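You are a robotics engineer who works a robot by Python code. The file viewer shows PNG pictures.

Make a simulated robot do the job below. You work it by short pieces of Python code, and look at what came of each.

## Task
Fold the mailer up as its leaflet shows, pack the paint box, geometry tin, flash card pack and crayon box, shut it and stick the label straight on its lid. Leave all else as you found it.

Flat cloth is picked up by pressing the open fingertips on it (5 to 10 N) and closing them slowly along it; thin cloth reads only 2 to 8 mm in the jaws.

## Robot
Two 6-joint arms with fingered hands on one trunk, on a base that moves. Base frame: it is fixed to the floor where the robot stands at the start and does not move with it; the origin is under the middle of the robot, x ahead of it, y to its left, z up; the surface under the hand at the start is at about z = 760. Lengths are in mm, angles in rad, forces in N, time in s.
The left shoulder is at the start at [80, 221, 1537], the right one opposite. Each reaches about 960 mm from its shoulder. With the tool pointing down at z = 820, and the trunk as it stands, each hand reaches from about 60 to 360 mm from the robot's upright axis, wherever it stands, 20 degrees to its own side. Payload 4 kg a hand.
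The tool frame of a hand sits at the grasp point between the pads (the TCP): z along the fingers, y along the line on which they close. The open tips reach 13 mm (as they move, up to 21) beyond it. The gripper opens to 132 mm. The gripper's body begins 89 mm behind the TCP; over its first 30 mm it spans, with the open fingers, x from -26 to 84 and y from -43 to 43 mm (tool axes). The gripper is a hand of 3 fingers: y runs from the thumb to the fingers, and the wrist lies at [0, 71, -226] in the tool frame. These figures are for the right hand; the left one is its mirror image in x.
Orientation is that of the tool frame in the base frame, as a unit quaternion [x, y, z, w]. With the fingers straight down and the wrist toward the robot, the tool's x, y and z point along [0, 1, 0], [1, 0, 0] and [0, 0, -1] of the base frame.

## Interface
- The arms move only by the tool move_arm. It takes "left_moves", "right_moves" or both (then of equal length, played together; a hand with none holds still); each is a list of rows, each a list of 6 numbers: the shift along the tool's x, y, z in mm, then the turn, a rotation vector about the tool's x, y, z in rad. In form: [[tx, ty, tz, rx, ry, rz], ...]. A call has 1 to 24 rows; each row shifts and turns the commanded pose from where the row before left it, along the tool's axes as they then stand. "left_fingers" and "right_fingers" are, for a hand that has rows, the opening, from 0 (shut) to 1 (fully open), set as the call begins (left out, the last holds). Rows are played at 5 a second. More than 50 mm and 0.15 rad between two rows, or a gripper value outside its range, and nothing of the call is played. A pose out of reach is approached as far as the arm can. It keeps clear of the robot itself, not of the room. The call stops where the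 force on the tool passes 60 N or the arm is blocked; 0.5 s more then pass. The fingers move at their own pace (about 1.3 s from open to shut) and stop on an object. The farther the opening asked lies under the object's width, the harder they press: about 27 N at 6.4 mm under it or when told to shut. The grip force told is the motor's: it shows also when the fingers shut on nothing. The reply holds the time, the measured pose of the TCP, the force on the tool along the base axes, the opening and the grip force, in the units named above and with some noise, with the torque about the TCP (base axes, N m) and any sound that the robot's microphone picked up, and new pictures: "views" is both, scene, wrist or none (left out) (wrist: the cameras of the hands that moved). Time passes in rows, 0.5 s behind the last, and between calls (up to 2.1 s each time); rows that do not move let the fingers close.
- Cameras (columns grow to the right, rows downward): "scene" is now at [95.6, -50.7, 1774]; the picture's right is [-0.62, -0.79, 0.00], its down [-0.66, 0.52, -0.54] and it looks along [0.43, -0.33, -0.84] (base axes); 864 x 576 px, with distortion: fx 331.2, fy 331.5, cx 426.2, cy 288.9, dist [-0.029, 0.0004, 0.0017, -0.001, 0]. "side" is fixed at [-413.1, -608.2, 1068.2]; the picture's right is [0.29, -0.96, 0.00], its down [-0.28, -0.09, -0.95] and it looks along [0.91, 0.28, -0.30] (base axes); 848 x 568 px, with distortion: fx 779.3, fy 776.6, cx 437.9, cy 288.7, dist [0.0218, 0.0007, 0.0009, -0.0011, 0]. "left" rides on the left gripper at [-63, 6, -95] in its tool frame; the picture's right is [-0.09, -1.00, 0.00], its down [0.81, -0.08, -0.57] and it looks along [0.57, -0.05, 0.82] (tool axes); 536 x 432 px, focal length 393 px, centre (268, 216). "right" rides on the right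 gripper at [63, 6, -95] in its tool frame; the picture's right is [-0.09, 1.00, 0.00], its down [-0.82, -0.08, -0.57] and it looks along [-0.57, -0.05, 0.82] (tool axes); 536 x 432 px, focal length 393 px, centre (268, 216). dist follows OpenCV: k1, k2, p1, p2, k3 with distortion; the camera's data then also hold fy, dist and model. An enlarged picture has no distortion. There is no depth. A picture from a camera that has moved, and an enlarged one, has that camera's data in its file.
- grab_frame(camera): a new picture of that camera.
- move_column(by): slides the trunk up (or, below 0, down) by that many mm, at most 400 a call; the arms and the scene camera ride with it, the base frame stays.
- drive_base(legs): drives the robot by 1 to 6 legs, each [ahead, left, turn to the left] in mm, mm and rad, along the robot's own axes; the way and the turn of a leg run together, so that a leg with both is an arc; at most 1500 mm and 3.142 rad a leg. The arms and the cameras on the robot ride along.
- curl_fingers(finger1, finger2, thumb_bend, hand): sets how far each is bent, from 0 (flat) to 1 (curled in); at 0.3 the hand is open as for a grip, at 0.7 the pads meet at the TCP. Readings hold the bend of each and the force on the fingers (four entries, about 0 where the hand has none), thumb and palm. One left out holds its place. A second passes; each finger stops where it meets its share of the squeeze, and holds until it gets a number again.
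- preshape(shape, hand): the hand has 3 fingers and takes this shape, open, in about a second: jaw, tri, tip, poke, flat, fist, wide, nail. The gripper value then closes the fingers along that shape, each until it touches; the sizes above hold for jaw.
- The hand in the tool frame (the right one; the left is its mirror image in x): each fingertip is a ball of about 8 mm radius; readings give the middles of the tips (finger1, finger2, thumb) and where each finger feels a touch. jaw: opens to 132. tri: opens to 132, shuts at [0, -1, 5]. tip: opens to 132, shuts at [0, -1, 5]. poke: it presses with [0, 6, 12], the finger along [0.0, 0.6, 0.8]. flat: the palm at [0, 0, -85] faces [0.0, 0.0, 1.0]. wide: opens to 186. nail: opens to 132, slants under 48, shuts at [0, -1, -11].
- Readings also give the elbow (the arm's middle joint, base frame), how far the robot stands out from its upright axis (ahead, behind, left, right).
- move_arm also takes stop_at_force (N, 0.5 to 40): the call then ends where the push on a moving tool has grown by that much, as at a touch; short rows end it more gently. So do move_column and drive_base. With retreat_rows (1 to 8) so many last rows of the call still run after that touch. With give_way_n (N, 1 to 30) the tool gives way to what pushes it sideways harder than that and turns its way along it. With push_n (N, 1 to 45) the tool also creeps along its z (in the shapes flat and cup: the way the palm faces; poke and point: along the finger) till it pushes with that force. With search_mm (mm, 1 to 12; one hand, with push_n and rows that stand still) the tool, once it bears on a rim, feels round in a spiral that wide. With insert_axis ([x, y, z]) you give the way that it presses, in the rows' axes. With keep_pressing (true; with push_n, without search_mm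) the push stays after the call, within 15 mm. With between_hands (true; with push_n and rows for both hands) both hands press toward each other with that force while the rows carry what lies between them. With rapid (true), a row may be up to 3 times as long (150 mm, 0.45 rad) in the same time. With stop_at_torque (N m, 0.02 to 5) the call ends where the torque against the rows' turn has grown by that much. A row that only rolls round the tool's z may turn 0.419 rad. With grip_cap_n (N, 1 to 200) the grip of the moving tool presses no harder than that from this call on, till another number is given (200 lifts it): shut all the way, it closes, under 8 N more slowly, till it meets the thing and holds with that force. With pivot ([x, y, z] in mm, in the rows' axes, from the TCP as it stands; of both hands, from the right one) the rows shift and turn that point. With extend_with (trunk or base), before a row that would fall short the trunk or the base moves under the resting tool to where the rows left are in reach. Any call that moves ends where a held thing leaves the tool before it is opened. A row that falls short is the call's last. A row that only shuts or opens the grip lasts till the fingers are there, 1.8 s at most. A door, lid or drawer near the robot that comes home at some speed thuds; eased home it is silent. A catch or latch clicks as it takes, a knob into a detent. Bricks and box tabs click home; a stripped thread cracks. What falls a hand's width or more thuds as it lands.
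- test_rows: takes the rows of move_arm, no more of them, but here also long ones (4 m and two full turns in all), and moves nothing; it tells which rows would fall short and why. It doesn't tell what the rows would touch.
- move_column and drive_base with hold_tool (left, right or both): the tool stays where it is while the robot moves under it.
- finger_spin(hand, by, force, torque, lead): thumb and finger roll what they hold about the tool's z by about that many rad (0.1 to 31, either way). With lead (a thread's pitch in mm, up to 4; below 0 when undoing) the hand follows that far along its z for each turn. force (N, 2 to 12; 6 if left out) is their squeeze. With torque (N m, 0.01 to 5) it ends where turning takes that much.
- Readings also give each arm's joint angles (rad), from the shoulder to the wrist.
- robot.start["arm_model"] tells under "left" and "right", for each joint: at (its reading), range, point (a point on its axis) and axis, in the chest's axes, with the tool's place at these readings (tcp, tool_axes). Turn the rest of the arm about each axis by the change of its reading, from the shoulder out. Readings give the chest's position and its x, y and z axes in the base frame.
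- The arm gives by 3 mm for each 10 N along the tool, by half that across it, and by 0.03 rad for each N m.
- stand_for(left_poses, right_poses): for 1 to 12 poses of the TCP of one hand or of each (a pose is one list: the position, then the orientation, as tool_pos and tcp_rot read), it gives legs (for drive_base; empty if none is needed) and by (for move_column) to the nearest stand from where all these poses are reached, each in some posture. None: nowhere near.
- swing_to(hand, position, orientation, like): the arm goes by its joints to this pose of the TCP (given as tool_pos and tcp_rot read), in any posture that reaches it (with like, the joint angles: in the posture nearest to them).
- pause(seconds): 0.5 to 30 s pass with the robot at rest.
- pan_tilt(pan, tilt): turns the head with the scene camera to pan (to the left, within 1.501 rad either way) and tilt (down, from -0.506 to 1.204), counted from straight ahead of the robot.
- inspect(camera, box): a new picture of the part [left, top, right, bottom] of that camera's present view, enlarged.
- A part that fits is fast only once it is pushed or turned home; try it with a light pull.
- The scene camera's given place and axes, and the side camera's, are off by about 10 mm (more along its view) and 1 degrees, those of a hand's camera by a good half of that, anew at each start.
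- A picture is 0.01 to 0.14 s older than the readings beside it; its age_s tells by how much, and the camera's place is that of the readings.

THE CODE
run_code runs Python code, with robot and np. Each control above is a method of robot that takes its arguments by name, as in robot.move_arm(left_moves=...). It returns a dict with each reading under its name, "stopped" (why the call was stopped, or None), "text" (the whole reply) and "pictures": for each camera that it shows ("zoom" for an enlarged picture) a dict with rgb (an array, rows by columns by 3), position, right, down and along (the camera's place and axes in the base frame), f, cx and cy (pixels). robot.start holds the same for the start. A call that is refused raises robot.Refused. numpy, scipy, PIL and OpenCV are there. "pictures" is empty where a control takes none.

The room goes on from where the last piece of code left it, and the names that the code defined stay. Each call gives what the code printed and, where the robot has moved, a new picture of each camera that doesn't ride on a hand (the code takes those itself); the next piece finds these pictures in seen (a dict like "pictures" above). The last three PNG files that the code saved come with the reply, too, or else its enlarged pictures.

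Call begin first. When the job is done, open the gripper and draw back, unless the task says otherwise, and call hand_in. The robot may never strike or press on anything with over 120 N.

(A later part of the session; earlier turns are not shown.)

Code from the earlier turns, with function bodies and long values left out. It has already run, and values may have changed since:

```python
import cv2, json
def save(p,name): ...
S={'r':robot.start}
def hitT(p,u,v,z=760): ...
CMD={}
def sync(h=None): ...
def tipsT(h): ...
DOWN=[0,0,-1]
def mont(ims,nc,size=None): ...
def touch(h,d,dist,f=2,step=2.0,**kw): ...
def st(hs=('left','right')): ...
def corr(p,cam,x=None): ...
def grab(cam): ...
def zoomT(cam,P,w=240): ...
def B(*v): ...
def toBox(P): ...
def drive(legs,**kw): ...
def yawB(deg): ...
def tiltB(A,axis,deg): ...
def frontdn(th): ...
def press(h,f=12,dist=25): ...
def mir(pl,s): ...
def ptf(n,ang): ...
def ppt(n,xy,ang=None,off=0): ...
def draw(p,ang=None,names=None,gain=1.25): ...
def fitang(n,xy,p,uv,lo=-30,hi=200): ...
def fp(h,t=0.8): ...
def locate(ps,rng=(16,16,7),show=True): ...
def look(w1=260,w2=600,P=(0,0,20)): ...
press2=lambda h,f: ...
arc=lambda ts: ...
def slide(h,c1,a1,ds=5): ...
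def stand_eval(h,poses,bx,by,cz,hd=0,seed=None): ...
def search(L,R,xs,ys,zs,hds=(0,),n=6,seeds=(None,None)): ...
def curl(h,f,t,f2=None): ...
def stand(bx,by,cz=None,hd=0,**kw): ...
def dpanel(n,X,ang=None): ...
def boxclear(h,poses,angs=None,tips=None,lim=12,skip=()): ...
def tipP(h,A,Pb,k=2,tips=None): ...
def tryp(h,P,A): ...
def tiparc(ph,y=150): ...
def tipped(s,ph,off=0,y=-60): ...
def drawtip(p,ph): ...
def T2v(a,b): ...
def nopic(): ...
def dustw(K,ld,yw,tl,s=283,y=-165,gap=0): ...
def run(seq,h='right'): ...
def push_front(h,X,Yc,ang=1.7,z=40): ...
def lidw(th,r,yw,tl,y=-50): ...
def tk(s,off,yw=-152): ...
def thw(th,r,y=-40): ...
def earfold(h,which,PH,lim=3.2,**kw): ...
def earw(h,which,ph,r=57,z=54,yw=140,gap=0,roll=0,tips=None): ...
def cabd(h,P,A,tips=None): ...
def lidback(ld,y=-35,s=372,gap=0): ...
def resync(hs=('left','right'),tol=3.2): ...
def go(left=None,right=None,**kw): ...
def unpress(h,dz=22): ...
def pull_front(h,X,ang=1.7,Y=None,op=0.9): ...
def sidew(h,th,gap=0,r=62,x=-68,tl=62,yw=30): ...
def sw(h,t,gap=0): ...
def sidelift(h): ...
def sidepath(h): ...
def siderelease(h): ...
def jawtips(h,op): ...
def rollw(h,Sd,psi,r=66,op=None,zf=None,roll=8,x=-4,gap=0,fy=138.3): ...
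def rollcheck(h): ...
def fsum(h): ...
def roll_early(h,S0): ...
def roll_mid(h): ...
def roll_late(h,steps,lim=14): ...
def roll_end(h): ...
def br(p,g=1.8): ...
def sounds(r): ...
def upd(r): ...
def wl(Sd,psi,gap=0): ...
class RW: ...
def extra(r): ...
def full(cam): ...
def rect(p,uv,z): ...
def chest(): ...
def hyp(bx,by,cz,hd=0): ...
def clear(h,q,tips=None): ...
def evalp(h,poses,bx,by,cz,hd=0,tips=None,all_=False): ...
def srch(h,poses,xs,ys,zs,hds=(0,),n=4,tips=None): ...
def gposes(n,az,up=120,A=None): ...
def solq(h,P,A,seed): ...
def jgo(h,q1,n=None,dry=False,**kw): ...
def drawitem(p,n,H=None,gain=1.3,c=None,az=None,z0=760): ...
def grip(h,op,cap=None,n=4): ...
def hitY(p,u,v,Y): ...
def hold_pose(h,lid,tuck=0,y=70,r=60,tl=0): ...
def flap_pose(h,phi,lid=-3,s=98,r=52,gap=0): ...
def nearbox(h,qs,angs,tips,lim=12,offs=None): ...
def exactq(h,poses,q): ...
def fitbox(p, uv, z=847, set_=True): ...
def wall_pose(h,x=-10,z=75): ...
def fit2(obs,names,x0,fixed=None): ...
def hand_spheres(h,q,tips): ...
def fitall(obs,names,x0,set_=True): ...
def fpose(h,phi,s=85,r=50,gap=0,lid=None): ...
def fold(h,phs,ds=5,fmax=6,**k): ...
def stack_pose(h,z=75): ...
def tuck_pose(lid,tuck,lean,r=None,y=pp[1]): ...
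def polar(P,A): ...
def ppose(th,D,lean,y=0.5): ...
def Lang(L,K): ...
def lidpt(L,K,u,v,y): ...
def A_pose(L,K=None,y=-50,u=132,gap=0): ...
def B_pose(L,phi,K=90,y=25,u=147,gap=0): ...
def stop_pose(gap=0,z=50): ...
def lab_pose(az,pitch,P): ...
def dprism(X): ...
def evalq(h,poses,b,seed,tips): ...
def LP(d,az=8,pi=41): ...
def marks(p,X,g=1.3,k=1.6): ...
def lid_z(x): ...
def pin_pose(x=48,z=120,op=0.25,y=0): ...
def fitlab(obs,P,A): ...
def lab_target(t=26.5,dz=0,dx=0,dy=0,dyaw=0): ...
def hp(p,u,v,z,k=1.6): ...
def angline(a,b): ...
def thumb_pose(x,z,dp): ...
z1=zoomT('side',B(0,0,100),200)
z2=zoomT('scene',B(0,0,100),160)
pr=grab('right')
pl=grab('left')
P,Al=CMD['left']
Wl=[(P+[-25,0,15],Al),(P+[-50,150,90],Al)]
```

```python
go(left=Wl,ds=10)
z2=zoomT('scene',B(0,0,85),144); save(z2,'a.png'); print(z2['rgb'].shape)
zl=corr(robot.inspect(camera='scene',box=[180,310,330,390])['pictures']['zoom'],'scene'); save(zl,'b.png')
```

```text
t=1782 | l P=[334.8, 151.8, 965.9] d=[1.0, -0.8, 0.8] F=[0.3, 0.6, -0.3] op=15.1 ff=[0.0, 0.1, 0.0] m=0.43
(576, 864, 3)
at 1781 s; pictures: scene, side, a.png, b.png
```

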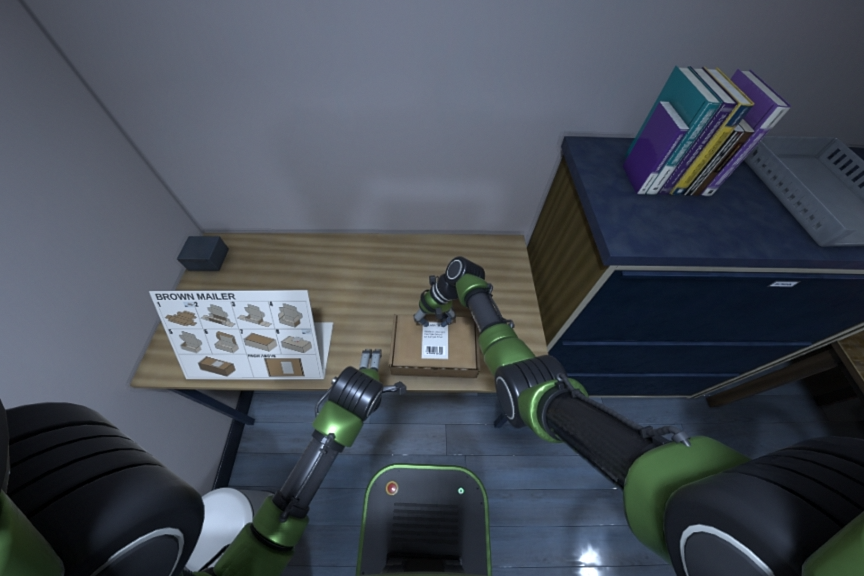

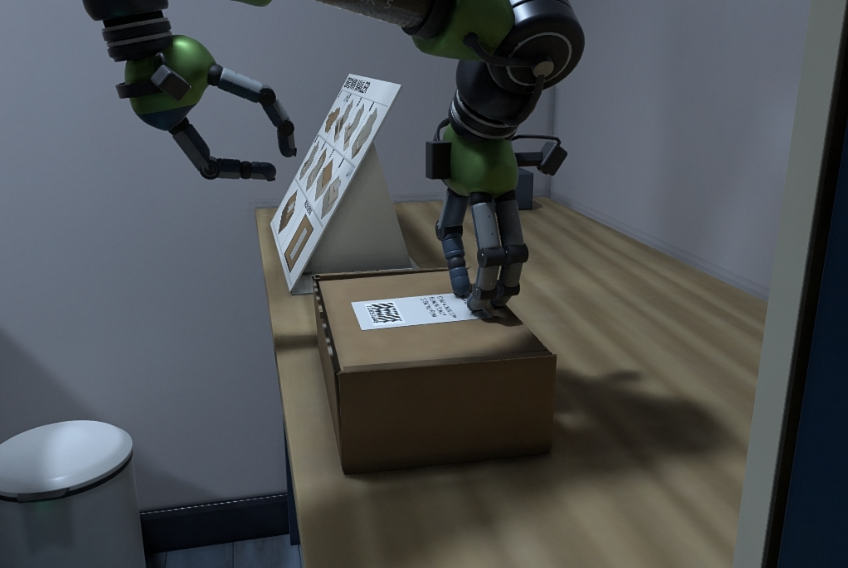

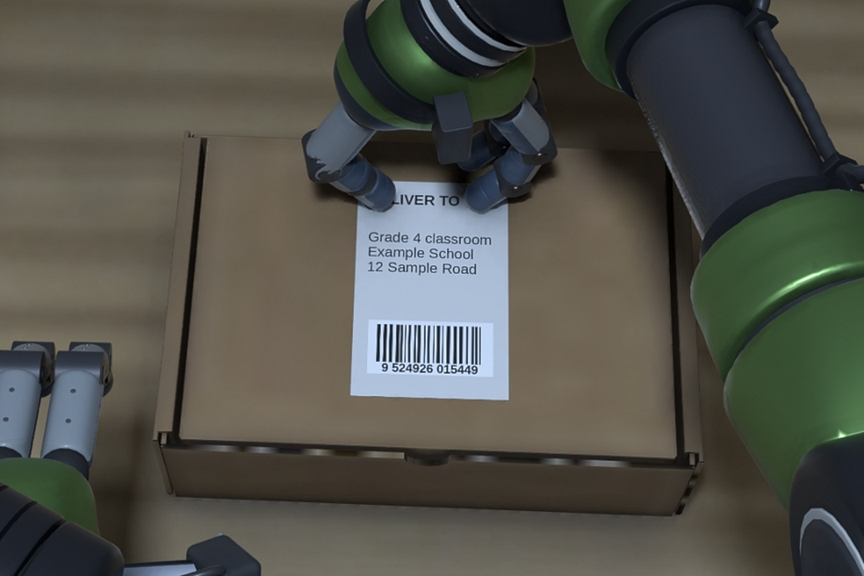

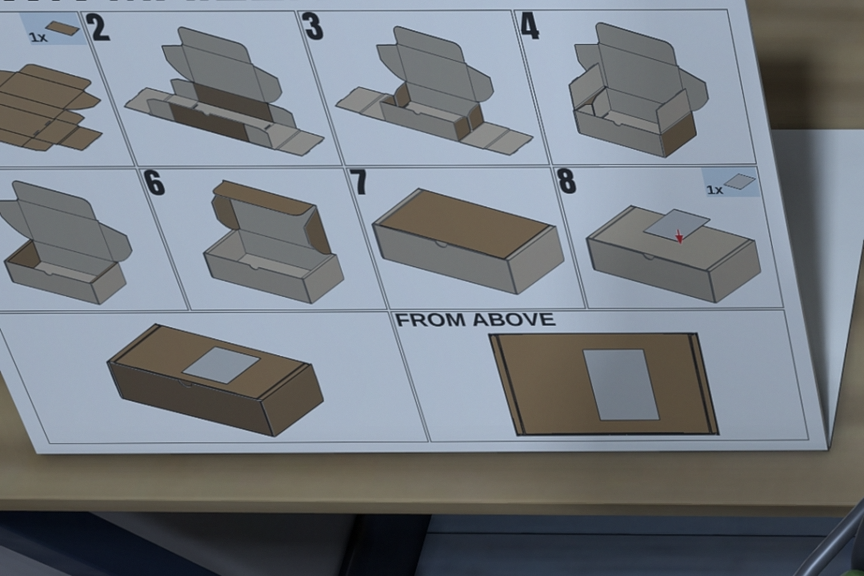

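```python
def onlid(p,u,v):
    z=84
    for k in range(3):
        q=toBox(np.array(hitT(p,u,v,760+z)).reshape(-1)[:3]); z=lid_z(q[0])
    return q
try:
    pts={n:onlid(z2,*uv) for n,uv in dict(nl=(350.5,395.5),nr=(509,400),fr=(508,200),fl=(358,208),lnl=(179.5,439),lnr=(676,458),lfl=(207,139)).items()}
    for n,q in pts.items(): print(n,q.round(1))
    a=lambda p,q: np.degrees(np.arctan2(*(pts[q]-pts[p])[[1,0]]))
    print('label near edge',a('nr','nl')-90,'lid front',a('lnr','lnl')-90,'label L',a('nl','fl'),'label R',a('nr','fr'),'lid L',a('lnl','lfl'))
except Exception as e: print(e)
```

```text
nl [-54.8  38.   81.2]
nr [-54.1 -38.4  81.2]
fr [ 51.3 -37.5  84.9]
fl [43.9 38.6 84.7]
lnl [-79.4 118.4  80.3]
lnr [ -79.5 -117.7   80.3]
lfl [ 79.8 118.4  85.9]
label near edge 0.536884799291542 lid front -0.023263869920640445 label L 0.361139756203939 label R 0.4874632635588178 lid L -0.006201764327025146
at 1781 s; pictures: none, as the robot has not moved
```

```python
r=robot.move_arm(right_moves=[[0,0,0,0,0,0]]*12,push_n=10); upd(r); print(r['stopped'], r['text'][:400]); st(['right'])
upd(robot.pause(seconds=1.0)); st(['right']); print(S['r'].get('sound'))
sync('right'); unpress('right',20); st(['right'])
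z1=zoomT('side',B(0,0,90),260); z2=zoomT('scene',B(0,0,85),144); pr=grab('right')
save(mont([z1,z2,pr],2,(800,560)),'a.png')
```

```text
None time_s: 1784.1
left_tool_pos: [295.6, -218.9, 966.4]
left_tcp_rot: [0.872, 0.23, 0.131, 0.411]
left_ft_force: [0.7, 0.1, -0.2]
left_mean force: [-0.13, -0.03, 0.0]
left_torque: [-0.02, -0.01, 0.01]
left_opening: 15.1
left_grip_force: 0.0
left_shape: jaw
left_bend: [0.66, 0.66, 0.65]
left_finger forces: [0.1, 0.1, 0.0, 0.1, 0.0, 0.1]
left_fingertips: [[-12.3, 15.5, 5.3], [11.7, 14.4, 5.2], [0.1, -1
t=1784 | r P=[506.6, 4.9, 859.2] d=[-0.4, 1.5, -9.1] F=[-2.9, -0.2, 8.8] op=31.8 ff=[6.0, 0.0, 3.3] m=0.65
t=1785 | r P=[506.6, 4.6, 859.1] d=[-0.4, 1.1, -9.2] F=[-2.4, -1.9, 8.4] op=33.3 ff=[6.4, 0.1, 2.4] m=0.65
None
t=1788 | r P=[505.3, 3.4, 876.3] d=[0.0, 0.0, 0.0] F=[0.8, 0.2, -0.4] op=32.6 ff=[0.0, 0.1, 0.0] m=0.59
at 1787 s; pictures: scene, side, a.png
```

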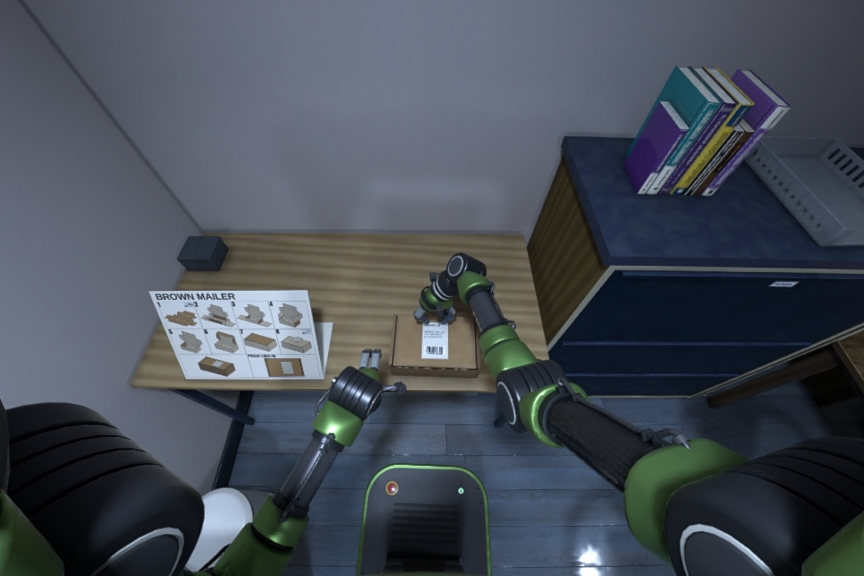

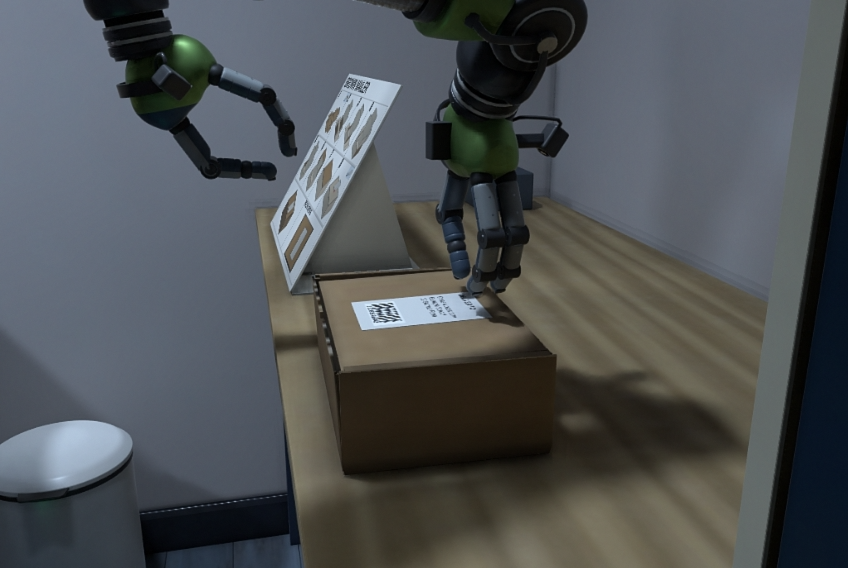

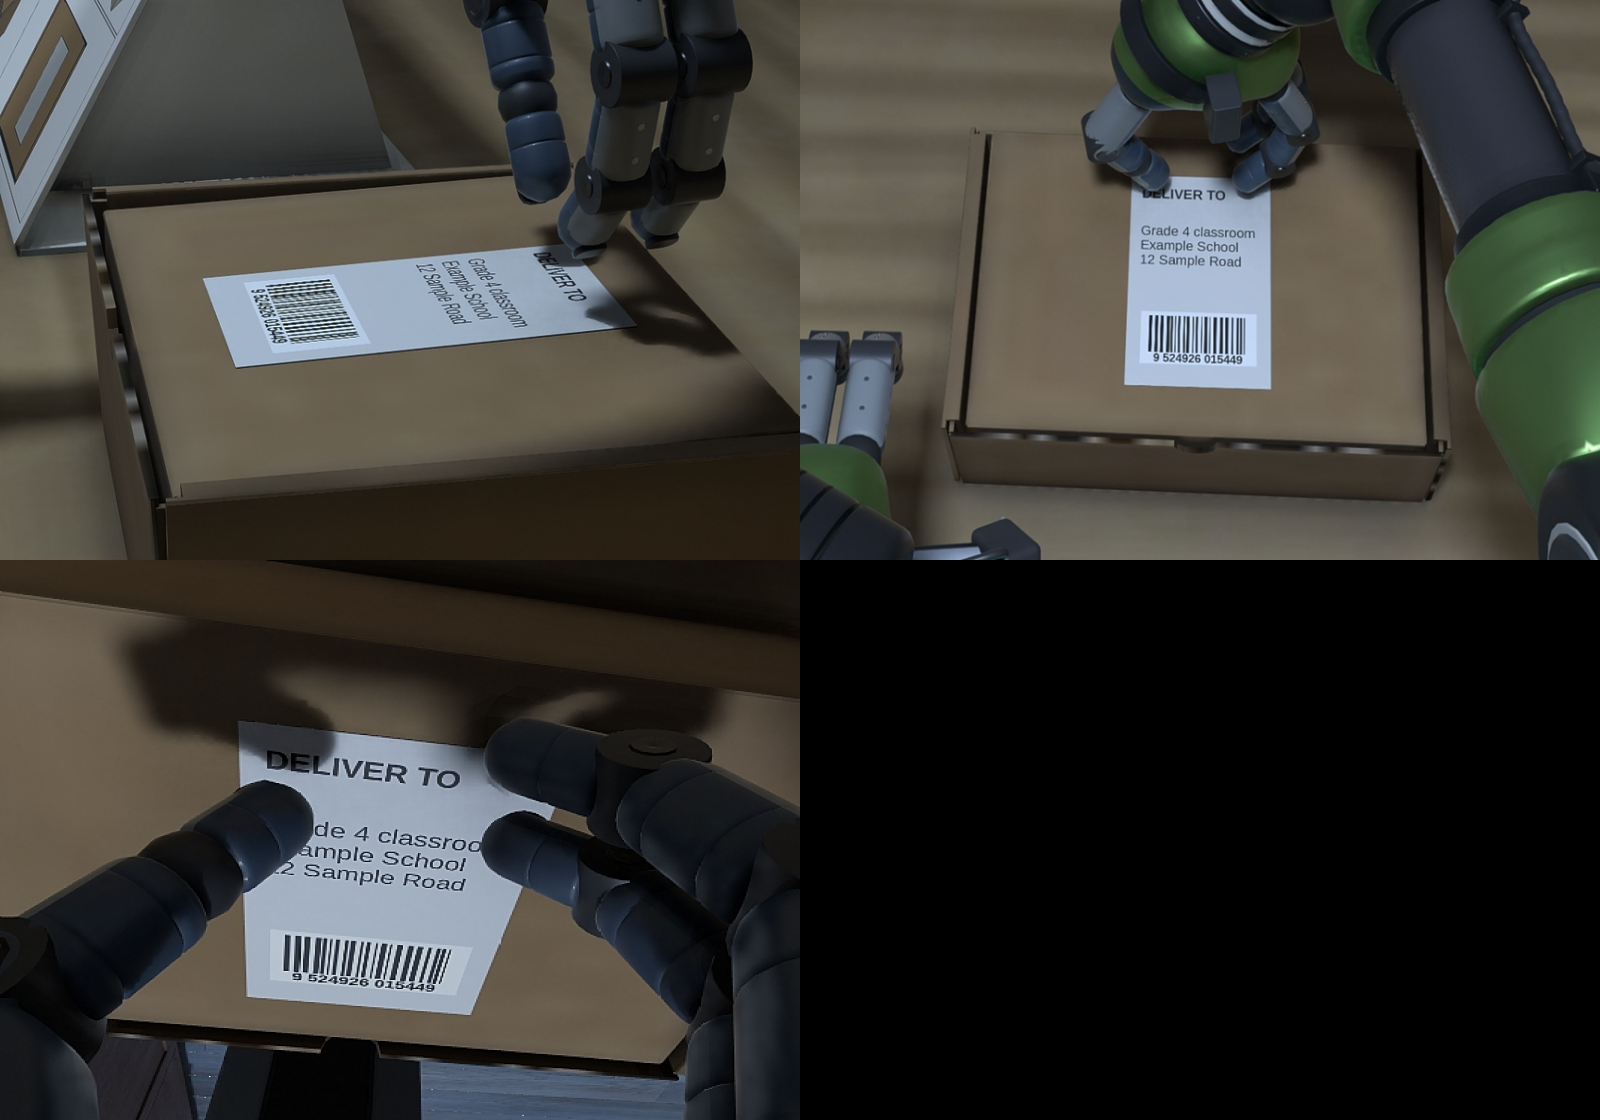

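```python
def presslab(x,y=0,f=12,op=0.25,hold=8):
    go(right=[pin_pose(x,lid_z(x+20)+9+10,op,y)],ds=8,quiet=True)
    touch('right',DOWN,20,2,1.5,quiet=True)
    r=robot.move_arm(right_moves=[[0,0,0,0,0,0]]*hold,push_n=f); upd(r)
    print('x',x,'y',y,'tips',np.round([toBox(t) for t in tipsT('right')],1).tolist(), [l for l in r['text'].split('\n') if 'sound' in l.lower() or 'hear' in l.lower()], r['stopped']); st(['right'])
    sync('right'); unpress('right',16)
presslab(-10,0,12,hold=12)
z1=zoomT('side',B(0,0,90),260); z2=zoomT('scene',B(0,0,85),144); pr=grab('right')
save(mont([z1,z2,pr],2,(800,560)),'a.png')
```

```text
!! time_s: 1791.7 []
x -10 y 0 tips [[12.6, -19.8, 92.7], [-9.9, -25.0, 92.8], [-10.1, 26.4, 92.8]] [] None
t=1794 | r P=[445.8, 2.9, 857.7] d=[-0.1, -0.5, -0.5] F=[-2.6, -1.0, 9.4] op=33.3 ff=[7.6, 0.0, 2.6] m=0.60
at 1796 s; pictures: scene, side, a.png
```

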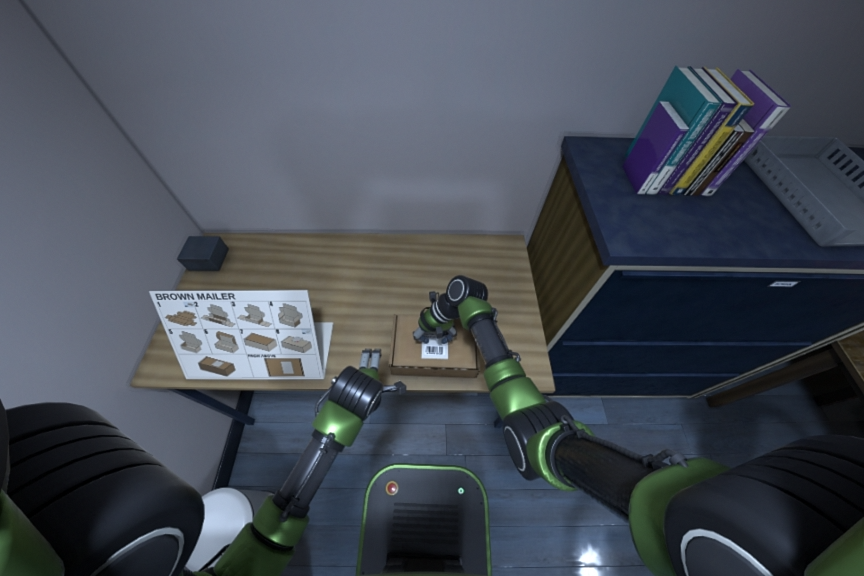

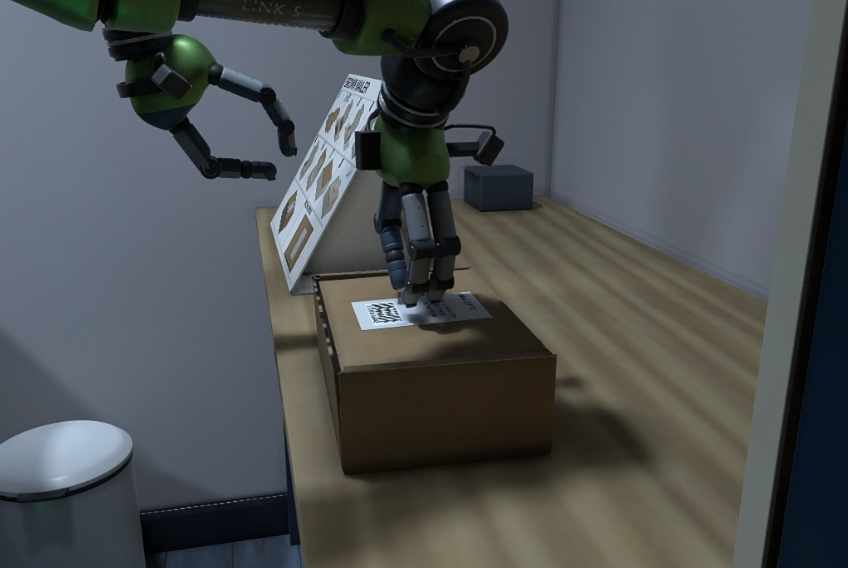

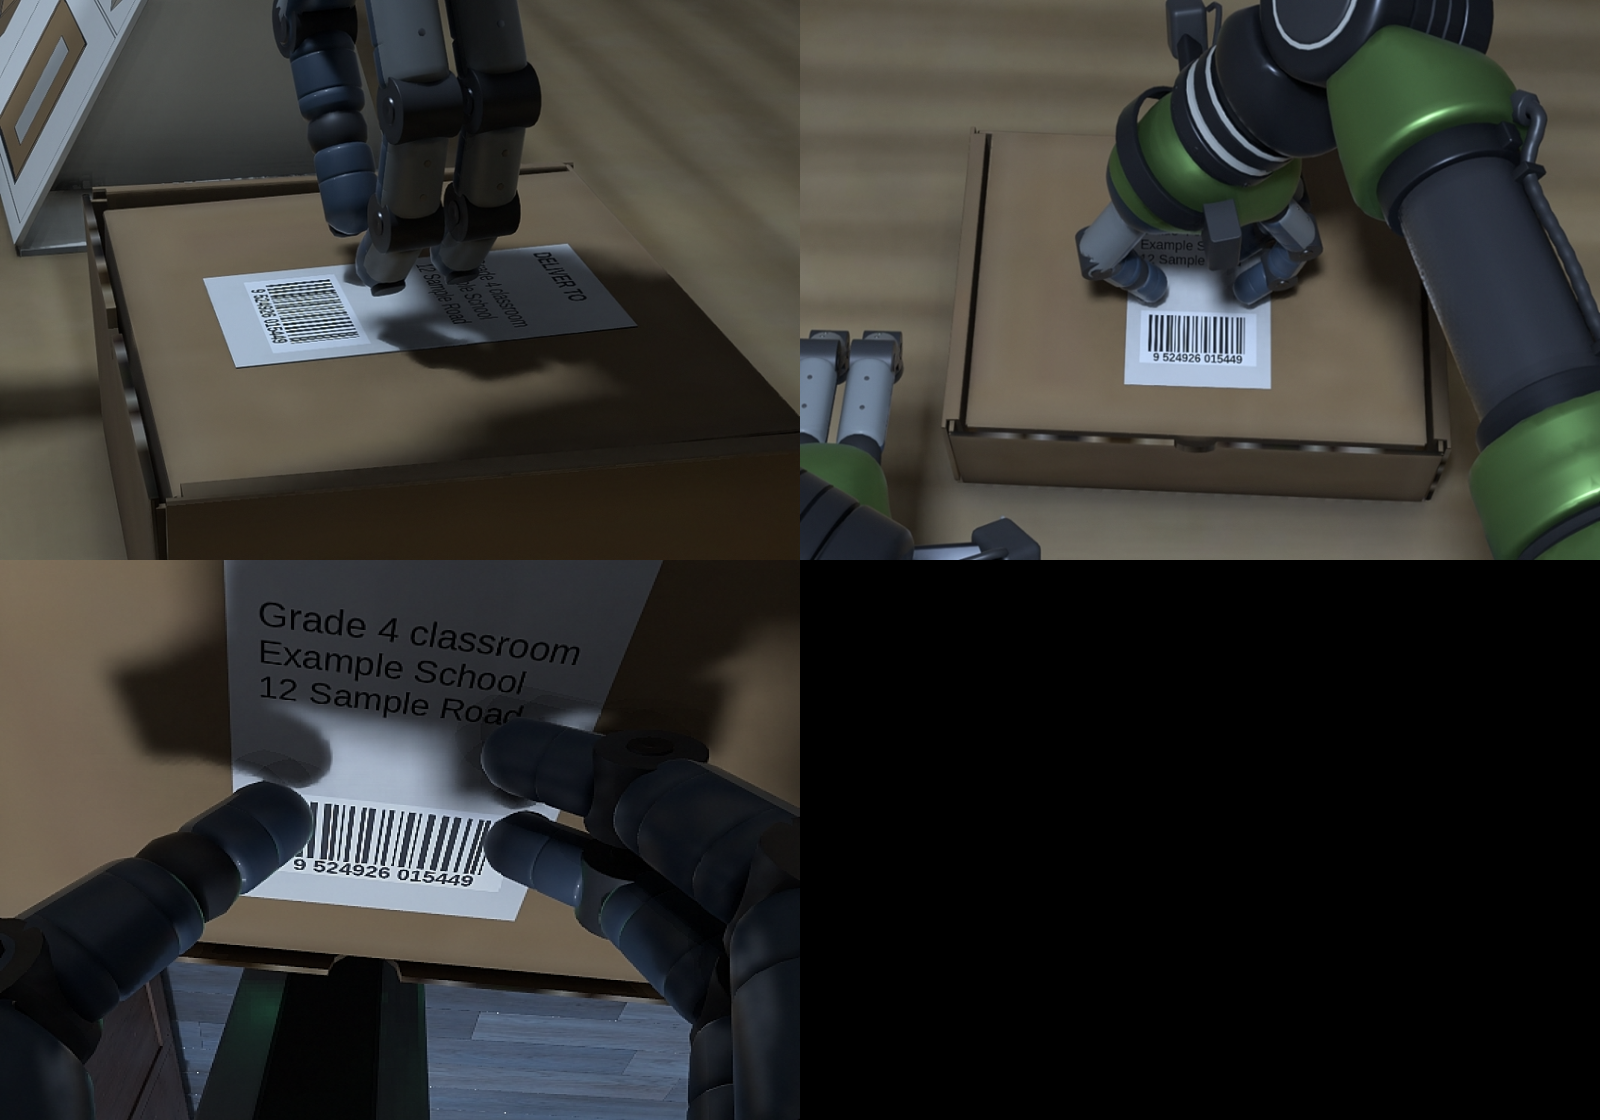

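```python
def pinp(x,z,op,y):
    P,A0=pin_pose(x,z,op,y); A1=tiltB(A0,[0,1,0],-2.3); tips=jawtips('right',op)
    return B(x,y,z)-A1@tips[[1,2]].mean(0),A1
def presslab(x,y=0,f=12,op=0.25,hold=10):
    go(right=[pinp(x,lid_z(x)+9+11,op,y)],ds=8,quiet=True)
    touch('right',DOWN,20,2,1.5,quiet=True)
    r=robot.move_arm(right_moves=[[0,0,0,0,0,0]]*hold,push_n=f); upd(r)
    print('x',x,'y',y,'tips',np.round([toBox(t) for t in tipsT('right')],1).tolist(), [l for l in r['text'].split('\n') if 'sound' in l.lower() or 'hear' in l.lower()], r['stopped']); st(['right'])
    sync('right'); unpress('right',16)
presslab(-44,0,13)
presslab(24,0,13)
z1=zoomT('side',B(0,0,90),260); z2=zoomT('scene',B(0,0,85),144); pr=grab('right')
save(mont([z1,z2,pr],2,(800,560)),'a.png')
```

```text
!! time_s: 1800.0 []
x -44 y 0 tips [[-23.4, -19.8, 92.3], [-46.7, -25.0, 92.6], [-46.6, 26.4, 93.3]] [] None
t=1802 | r P=[409.6, 2.7, 857.1] d=[-0.2, 0.5, -0.5] F=[-3.0, 0.0, 13.8] op=32.2 ff=[2.3, 2.4, 8.3] m=0.61
  !! time_s: 1808.9 []
x 24 y 0 tips [[46.9, -13.7, 94.7], [23.3, -19.8, 93.3], [26.5, 21.3, 96.1]] [] None
t=1811 | r P=[480.9, 3.5, 858.0] d=[0.4, -0.1, -1.6] F=[-1.6, -1.8, 14.3] op=29.8 ff=[1.9, 5.5, 6.8] m=0.65
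at 1813 s; pictures: scene, side, a.png
```

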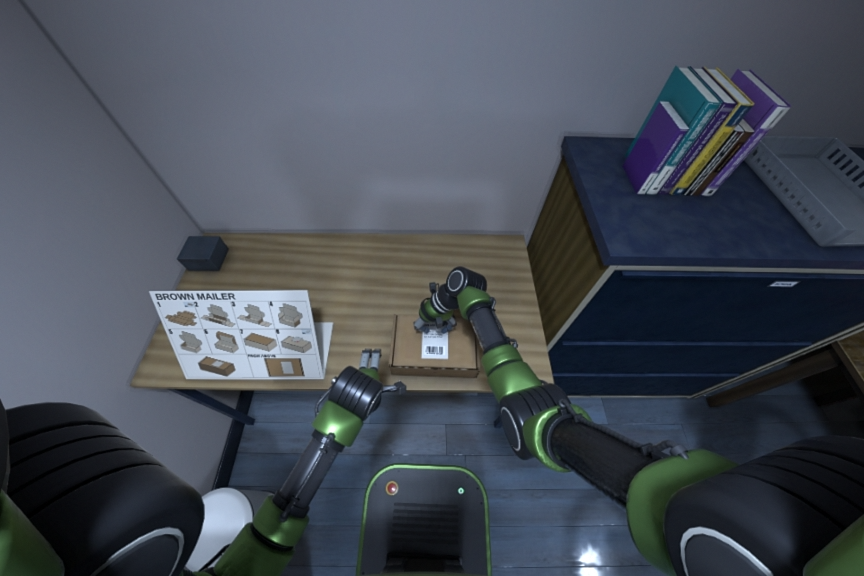

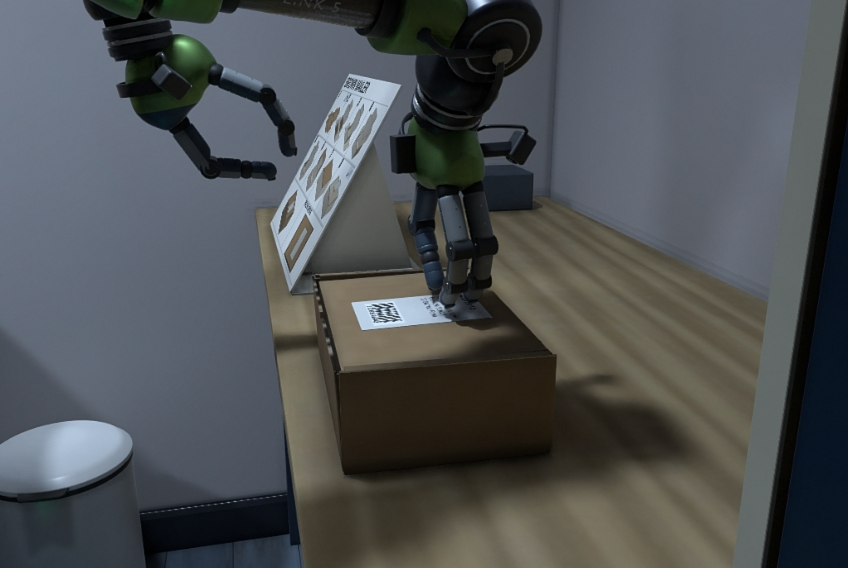

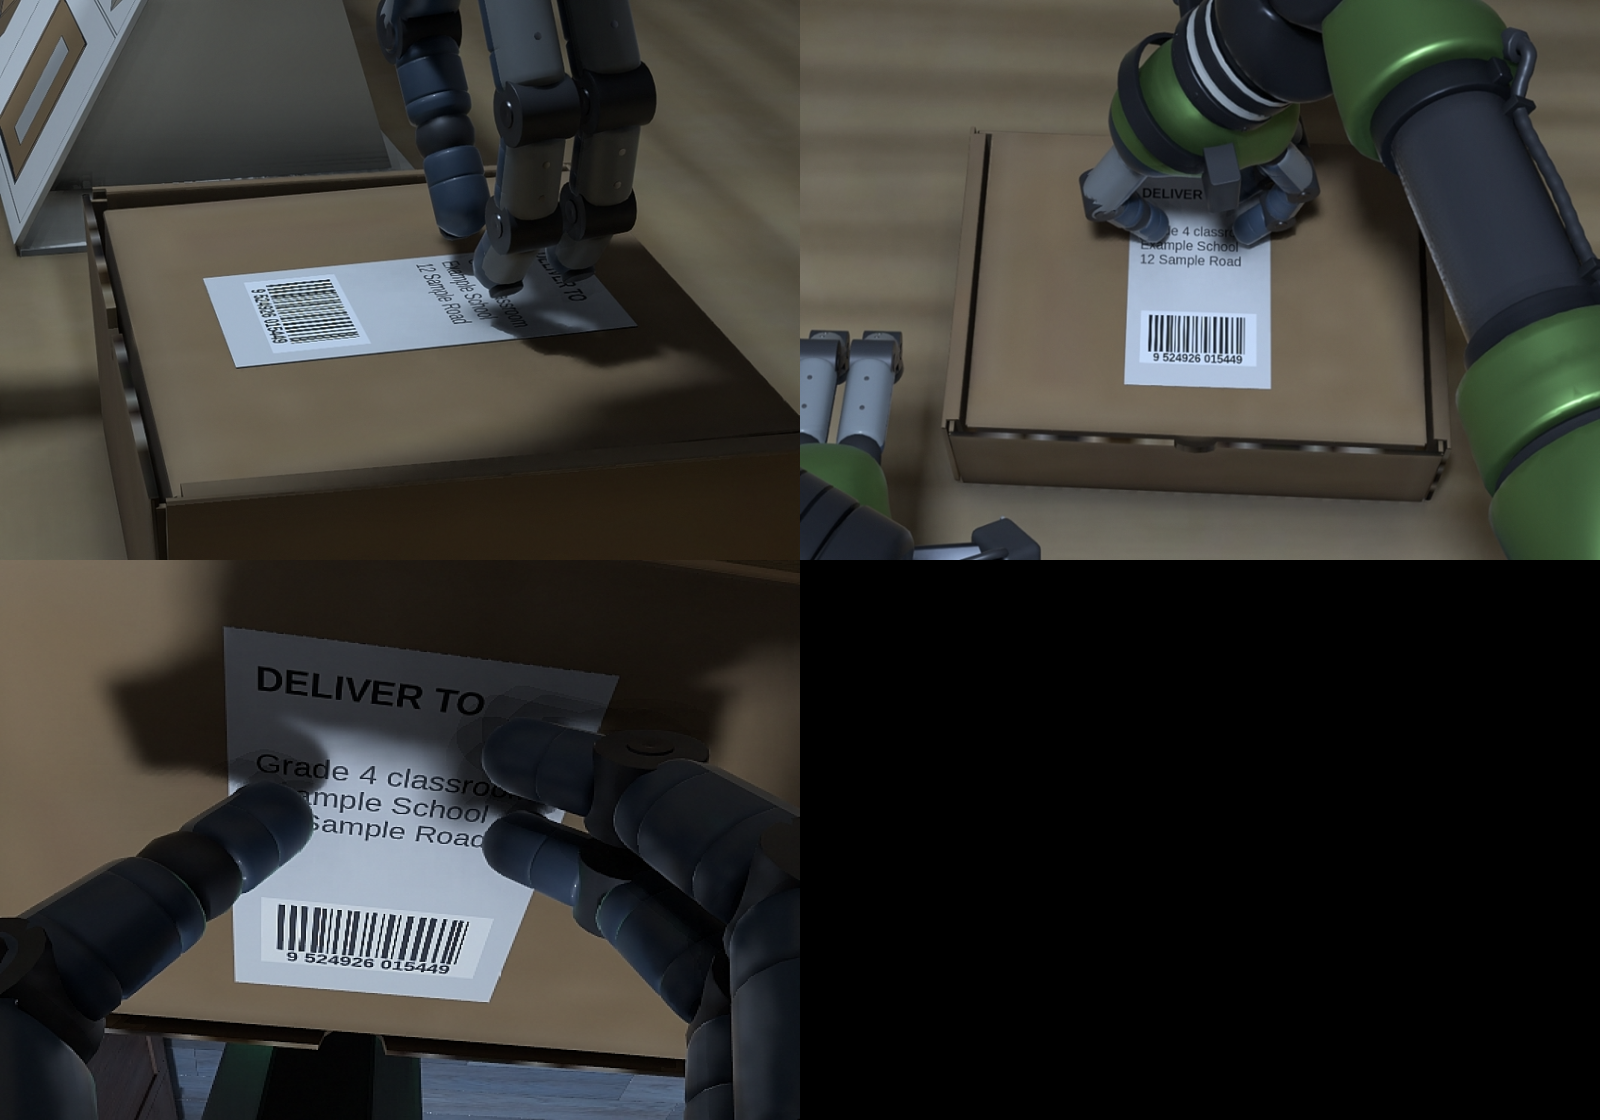

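```python
grip('right',0.04)
Ar=pinp(0,100,0.25,0)[1]
def presstcp(x,y,f=13,hold=10,lift=True):
    tp=jawtips('right',0.04).mean(0)
    go(right=[(B(x,y,lid_z(x)+9+11)-Ar@tp,Ar)],ds=8,quiet=True)
    touch('right',DOWN,20,min(2,f),1.5,quiet=True)
    r=robot.move_arm(right_moves=[[0,0,0,0,0,0]]*hold,push_n=f); upd(r)
    print('x',x,'y',y,'tips',np.round([toBox(t) for t in tipsT('right')],1).tolist(), r['stopped']); st(['right'])
    sync('right')
    if lift: unpress('right',16)
presstcp(2,0,15,12)
z1=zoomT('side',B(0,0,90),260); z2=zoomT('scene',B(0,0,85),144); pr=grab('right')
save(mont([z1,z2,pr],2,(800,560)),'a.png')
```

```text
t=1815 | r P=[480.6, 1.3, 867.9] d=[0.1, 0.0, -0.1] F=[0.1, 0.8, -0.3] op=5.2 ff=[0.1, 0.0, 0.0] m=0.61
  grip 0.0 [0.1, 0.0, 0.0, 0.0, 0.0, 0.0] tips [[11.7, 11.6, 4.5], [-12.0, 9.8, 5.2], [-0.3, -12.1, 3.8]]
  !! time_s: 1818.3 []
x 2 y 0 tips [[15.1, -5.0, 94.0], [-8.4, -8.8, 92.3], [-1.7, 14.4, 94.2]] None
t=1821 | r P=[451.1, 4.7, 857.9] d=[0.8, -1.0, -0.7] F=[-2.6, -2.4, 15.3] op=6.5 ff=[0.0, 5.7, 8.8] m=0.63
at 1823 s; pictures: scene, side, a.png
```

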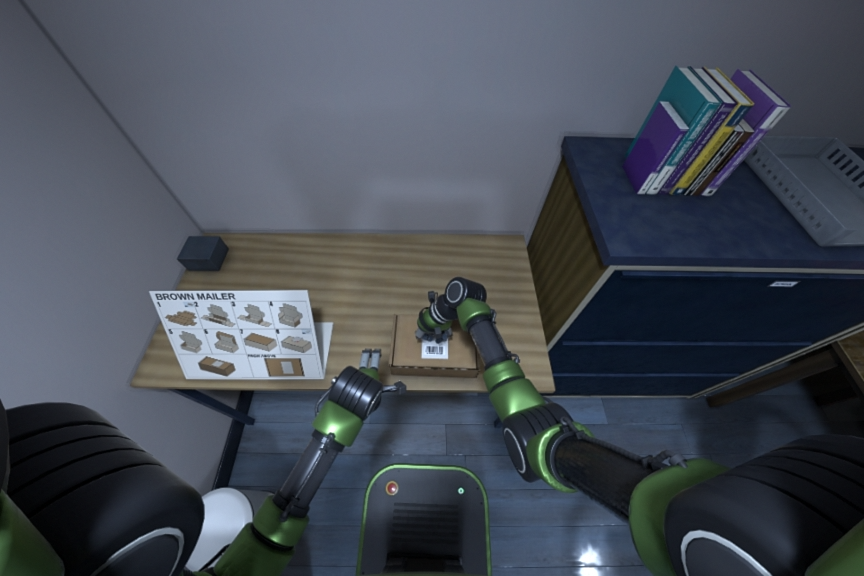

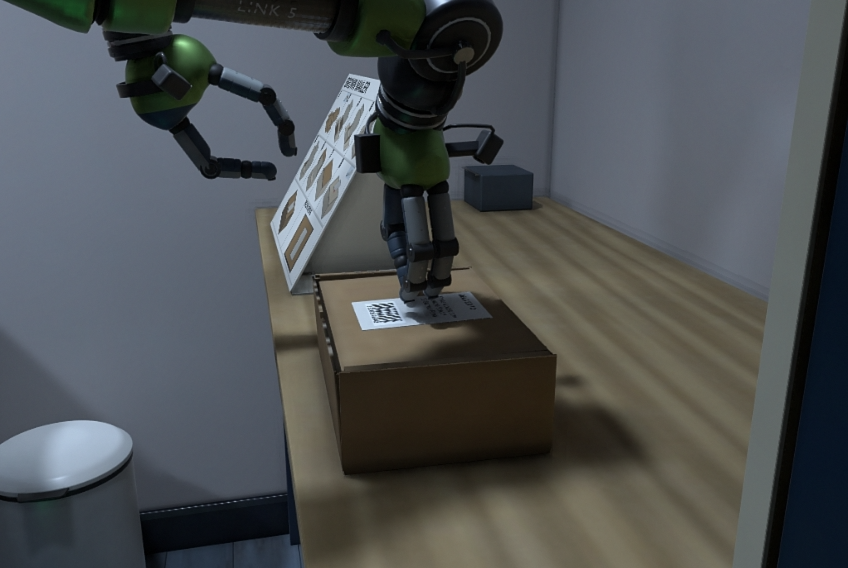

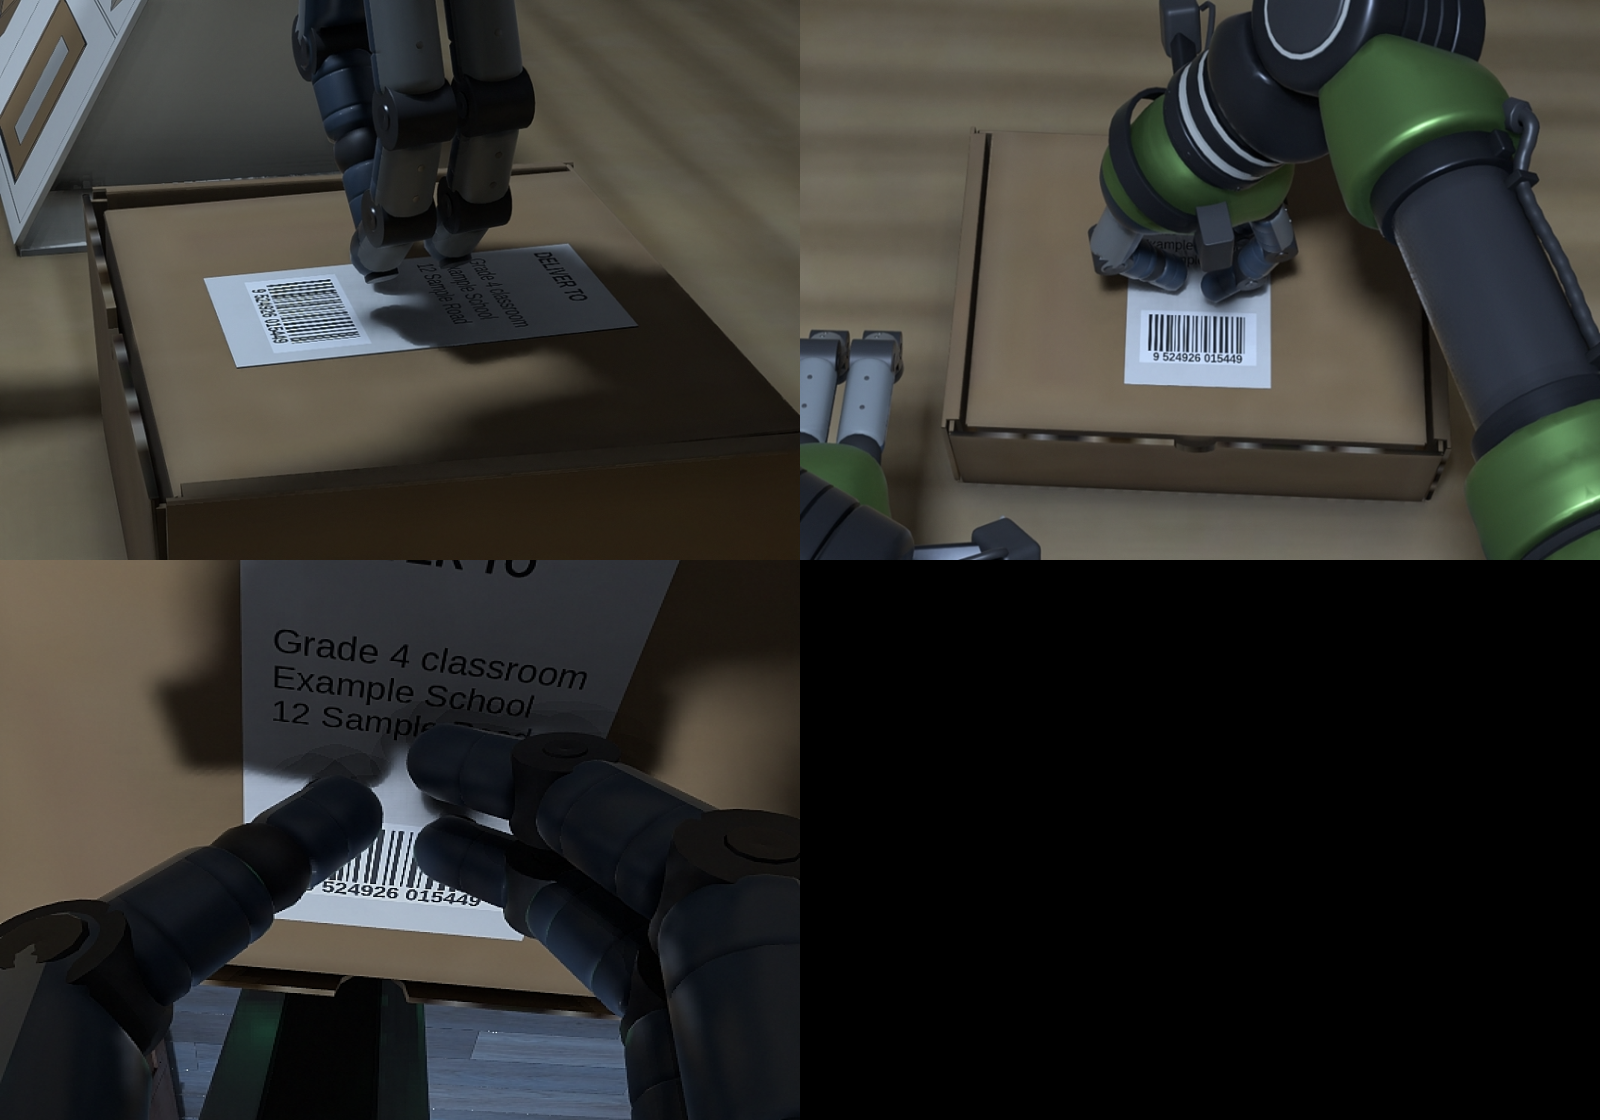

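```python
def sidez():
    return robot.inspect(camera='side',box=[300,250,570,431])['pictures']['zoom']
s0=sidez()
presstcp(2,0,2.5,6,lift=False)
Aq=CMD['right'][1]; d=Aq.T@(B(-1,0,0)-B(0,0,0)); d[2]=0
r=robot.move_arm(right_moves=[list(d*1.0)+[0,0,0]]*6+[[0]*6]*2,push_n=2.5); upd(r); st(['right']); print(np.round([toBox(t) for t in tipsT('right')],1).tolist())
sync('right'); unpress('right',16)
s1=sidez()
def shift(a,b,box):
    x0,y0,x1,y1=box; ga=cv2.cvtColor(a['rgb'],cv2.COLOR_RGB2GRAY)[y0:y1,x0:x1].astype(np.float32); gb=cv2.cvtColor(b['rgb'],cv2.COLOR_RGB2GRAY)[y0:y1,x0:x1].astype(np.float32)
    return np.round(cv2.phaseCorrelate(ga,gb,cv2.createHanningWindow(ga.shape[::-1],cv2.CV_32F))[0],2)
print(s0['rgb'].shape,'label',shift(s0,s1,(150,140,290,270)),'box corner',shift(s0,s1,(80,330,200,440)))
save(mont([s0,s1],1),'a.png')
```

```text
!! time_s: 1825.6 []
x 2 y 0 tips [[17.0, -6.5, 95.1], [-6.4, -10.3, 93.4], [-0.0, 13.9, 94.3]] None
t=1827 | r P=[453.0, 3.2, 859.0] d=[0.5, 0.2, -0.4] F=[-0.7, 0.5, 2.9] op=6.4 ff=[0.1, 0.0, 2.3] m=0.62
t=1829 | r P=[446.2, 2.8, 858.0] d=[-6.8, -0.5, -1.0] F=[0.6, -1.1, 2.4] op=6.2 ff=[0.0, 0.0, 2.3] m=0.61
[[10.3, -6.8, 94.1], [-13.1, -10.8, 92.4], [-6.9, 13.4, 93.3]]
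(572, 848, 3) label [-0.05  0.5 ] box corner [-0.04 -0.04]
at 1830 s; pictures: scene, side, a.png
```

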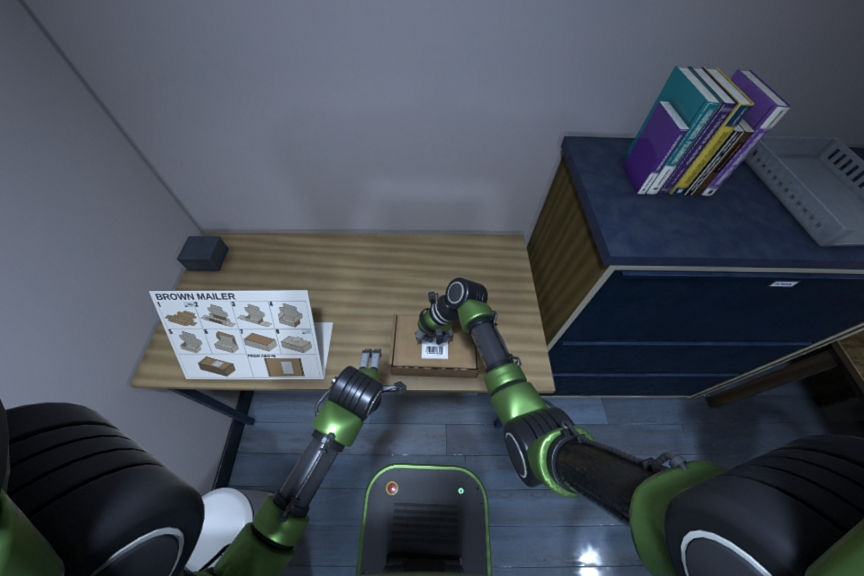

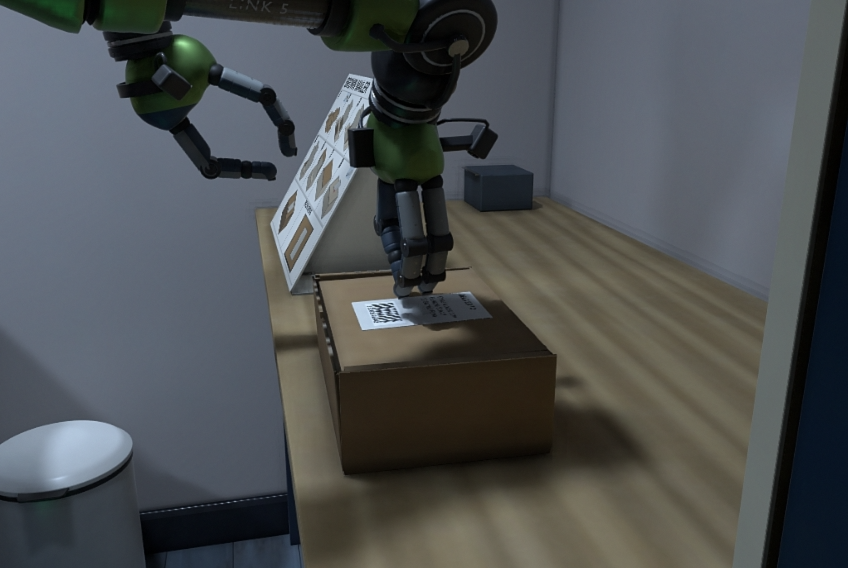

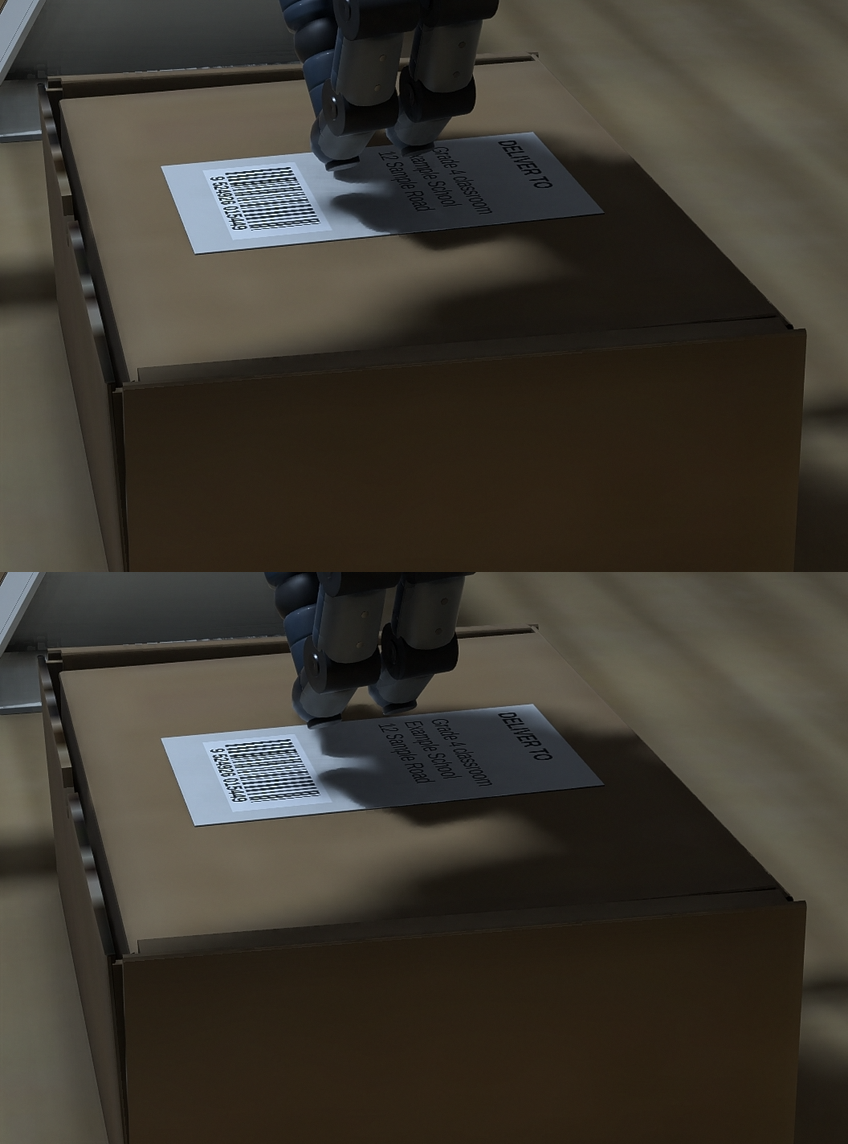

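```python
go(right=[CMD['right'][0]+[0,0,25]],ds=10,quiet=True)
grip('right',1.0,n=8)
tp=np.array(S['r']['right_fingertips'])[:2].mean(0); print(tp)
Av=tiltB(yawB(-90),[0,1,0],-2)
def padpose(x,y,dz): return B(x,y,lid_z(x)+8+dz)-Av@tp,Av
go(right=[padpose(2,0,14)],ds=8,dry=True)
```

```text
t=1834 | r P=[446.0, 3.9, 897.9] d=[0.9, 1.0, -0.5] F=[-0.2, -0.2, 0.9] op=131.4 ff=[0.1, 0.0, 0.0] m=0.52
  grip 0.0 [0.1, 0.0, 0.0, 0.1, 0.0, 0.0] tips [[11.9, 74.7, 6.2], [-12.7, 74.9, 4.9], [0.6, -74.8, 4.9]]
[-0.4  74.8   5.55]
right min margin 0.55 at row 1/10 [-0.33  0.22  0.    1.34  0.69 -1.46  1.63] end [-0.46  0.29  0.    1.17  0.66 -1.16  1.85]
right clearance {'leaf': 176, 'cab': 246, 'wall': 411, 'table': 193}
arm-arm 71
every row is in reach
at 1834 s; pictures: scene, side
```

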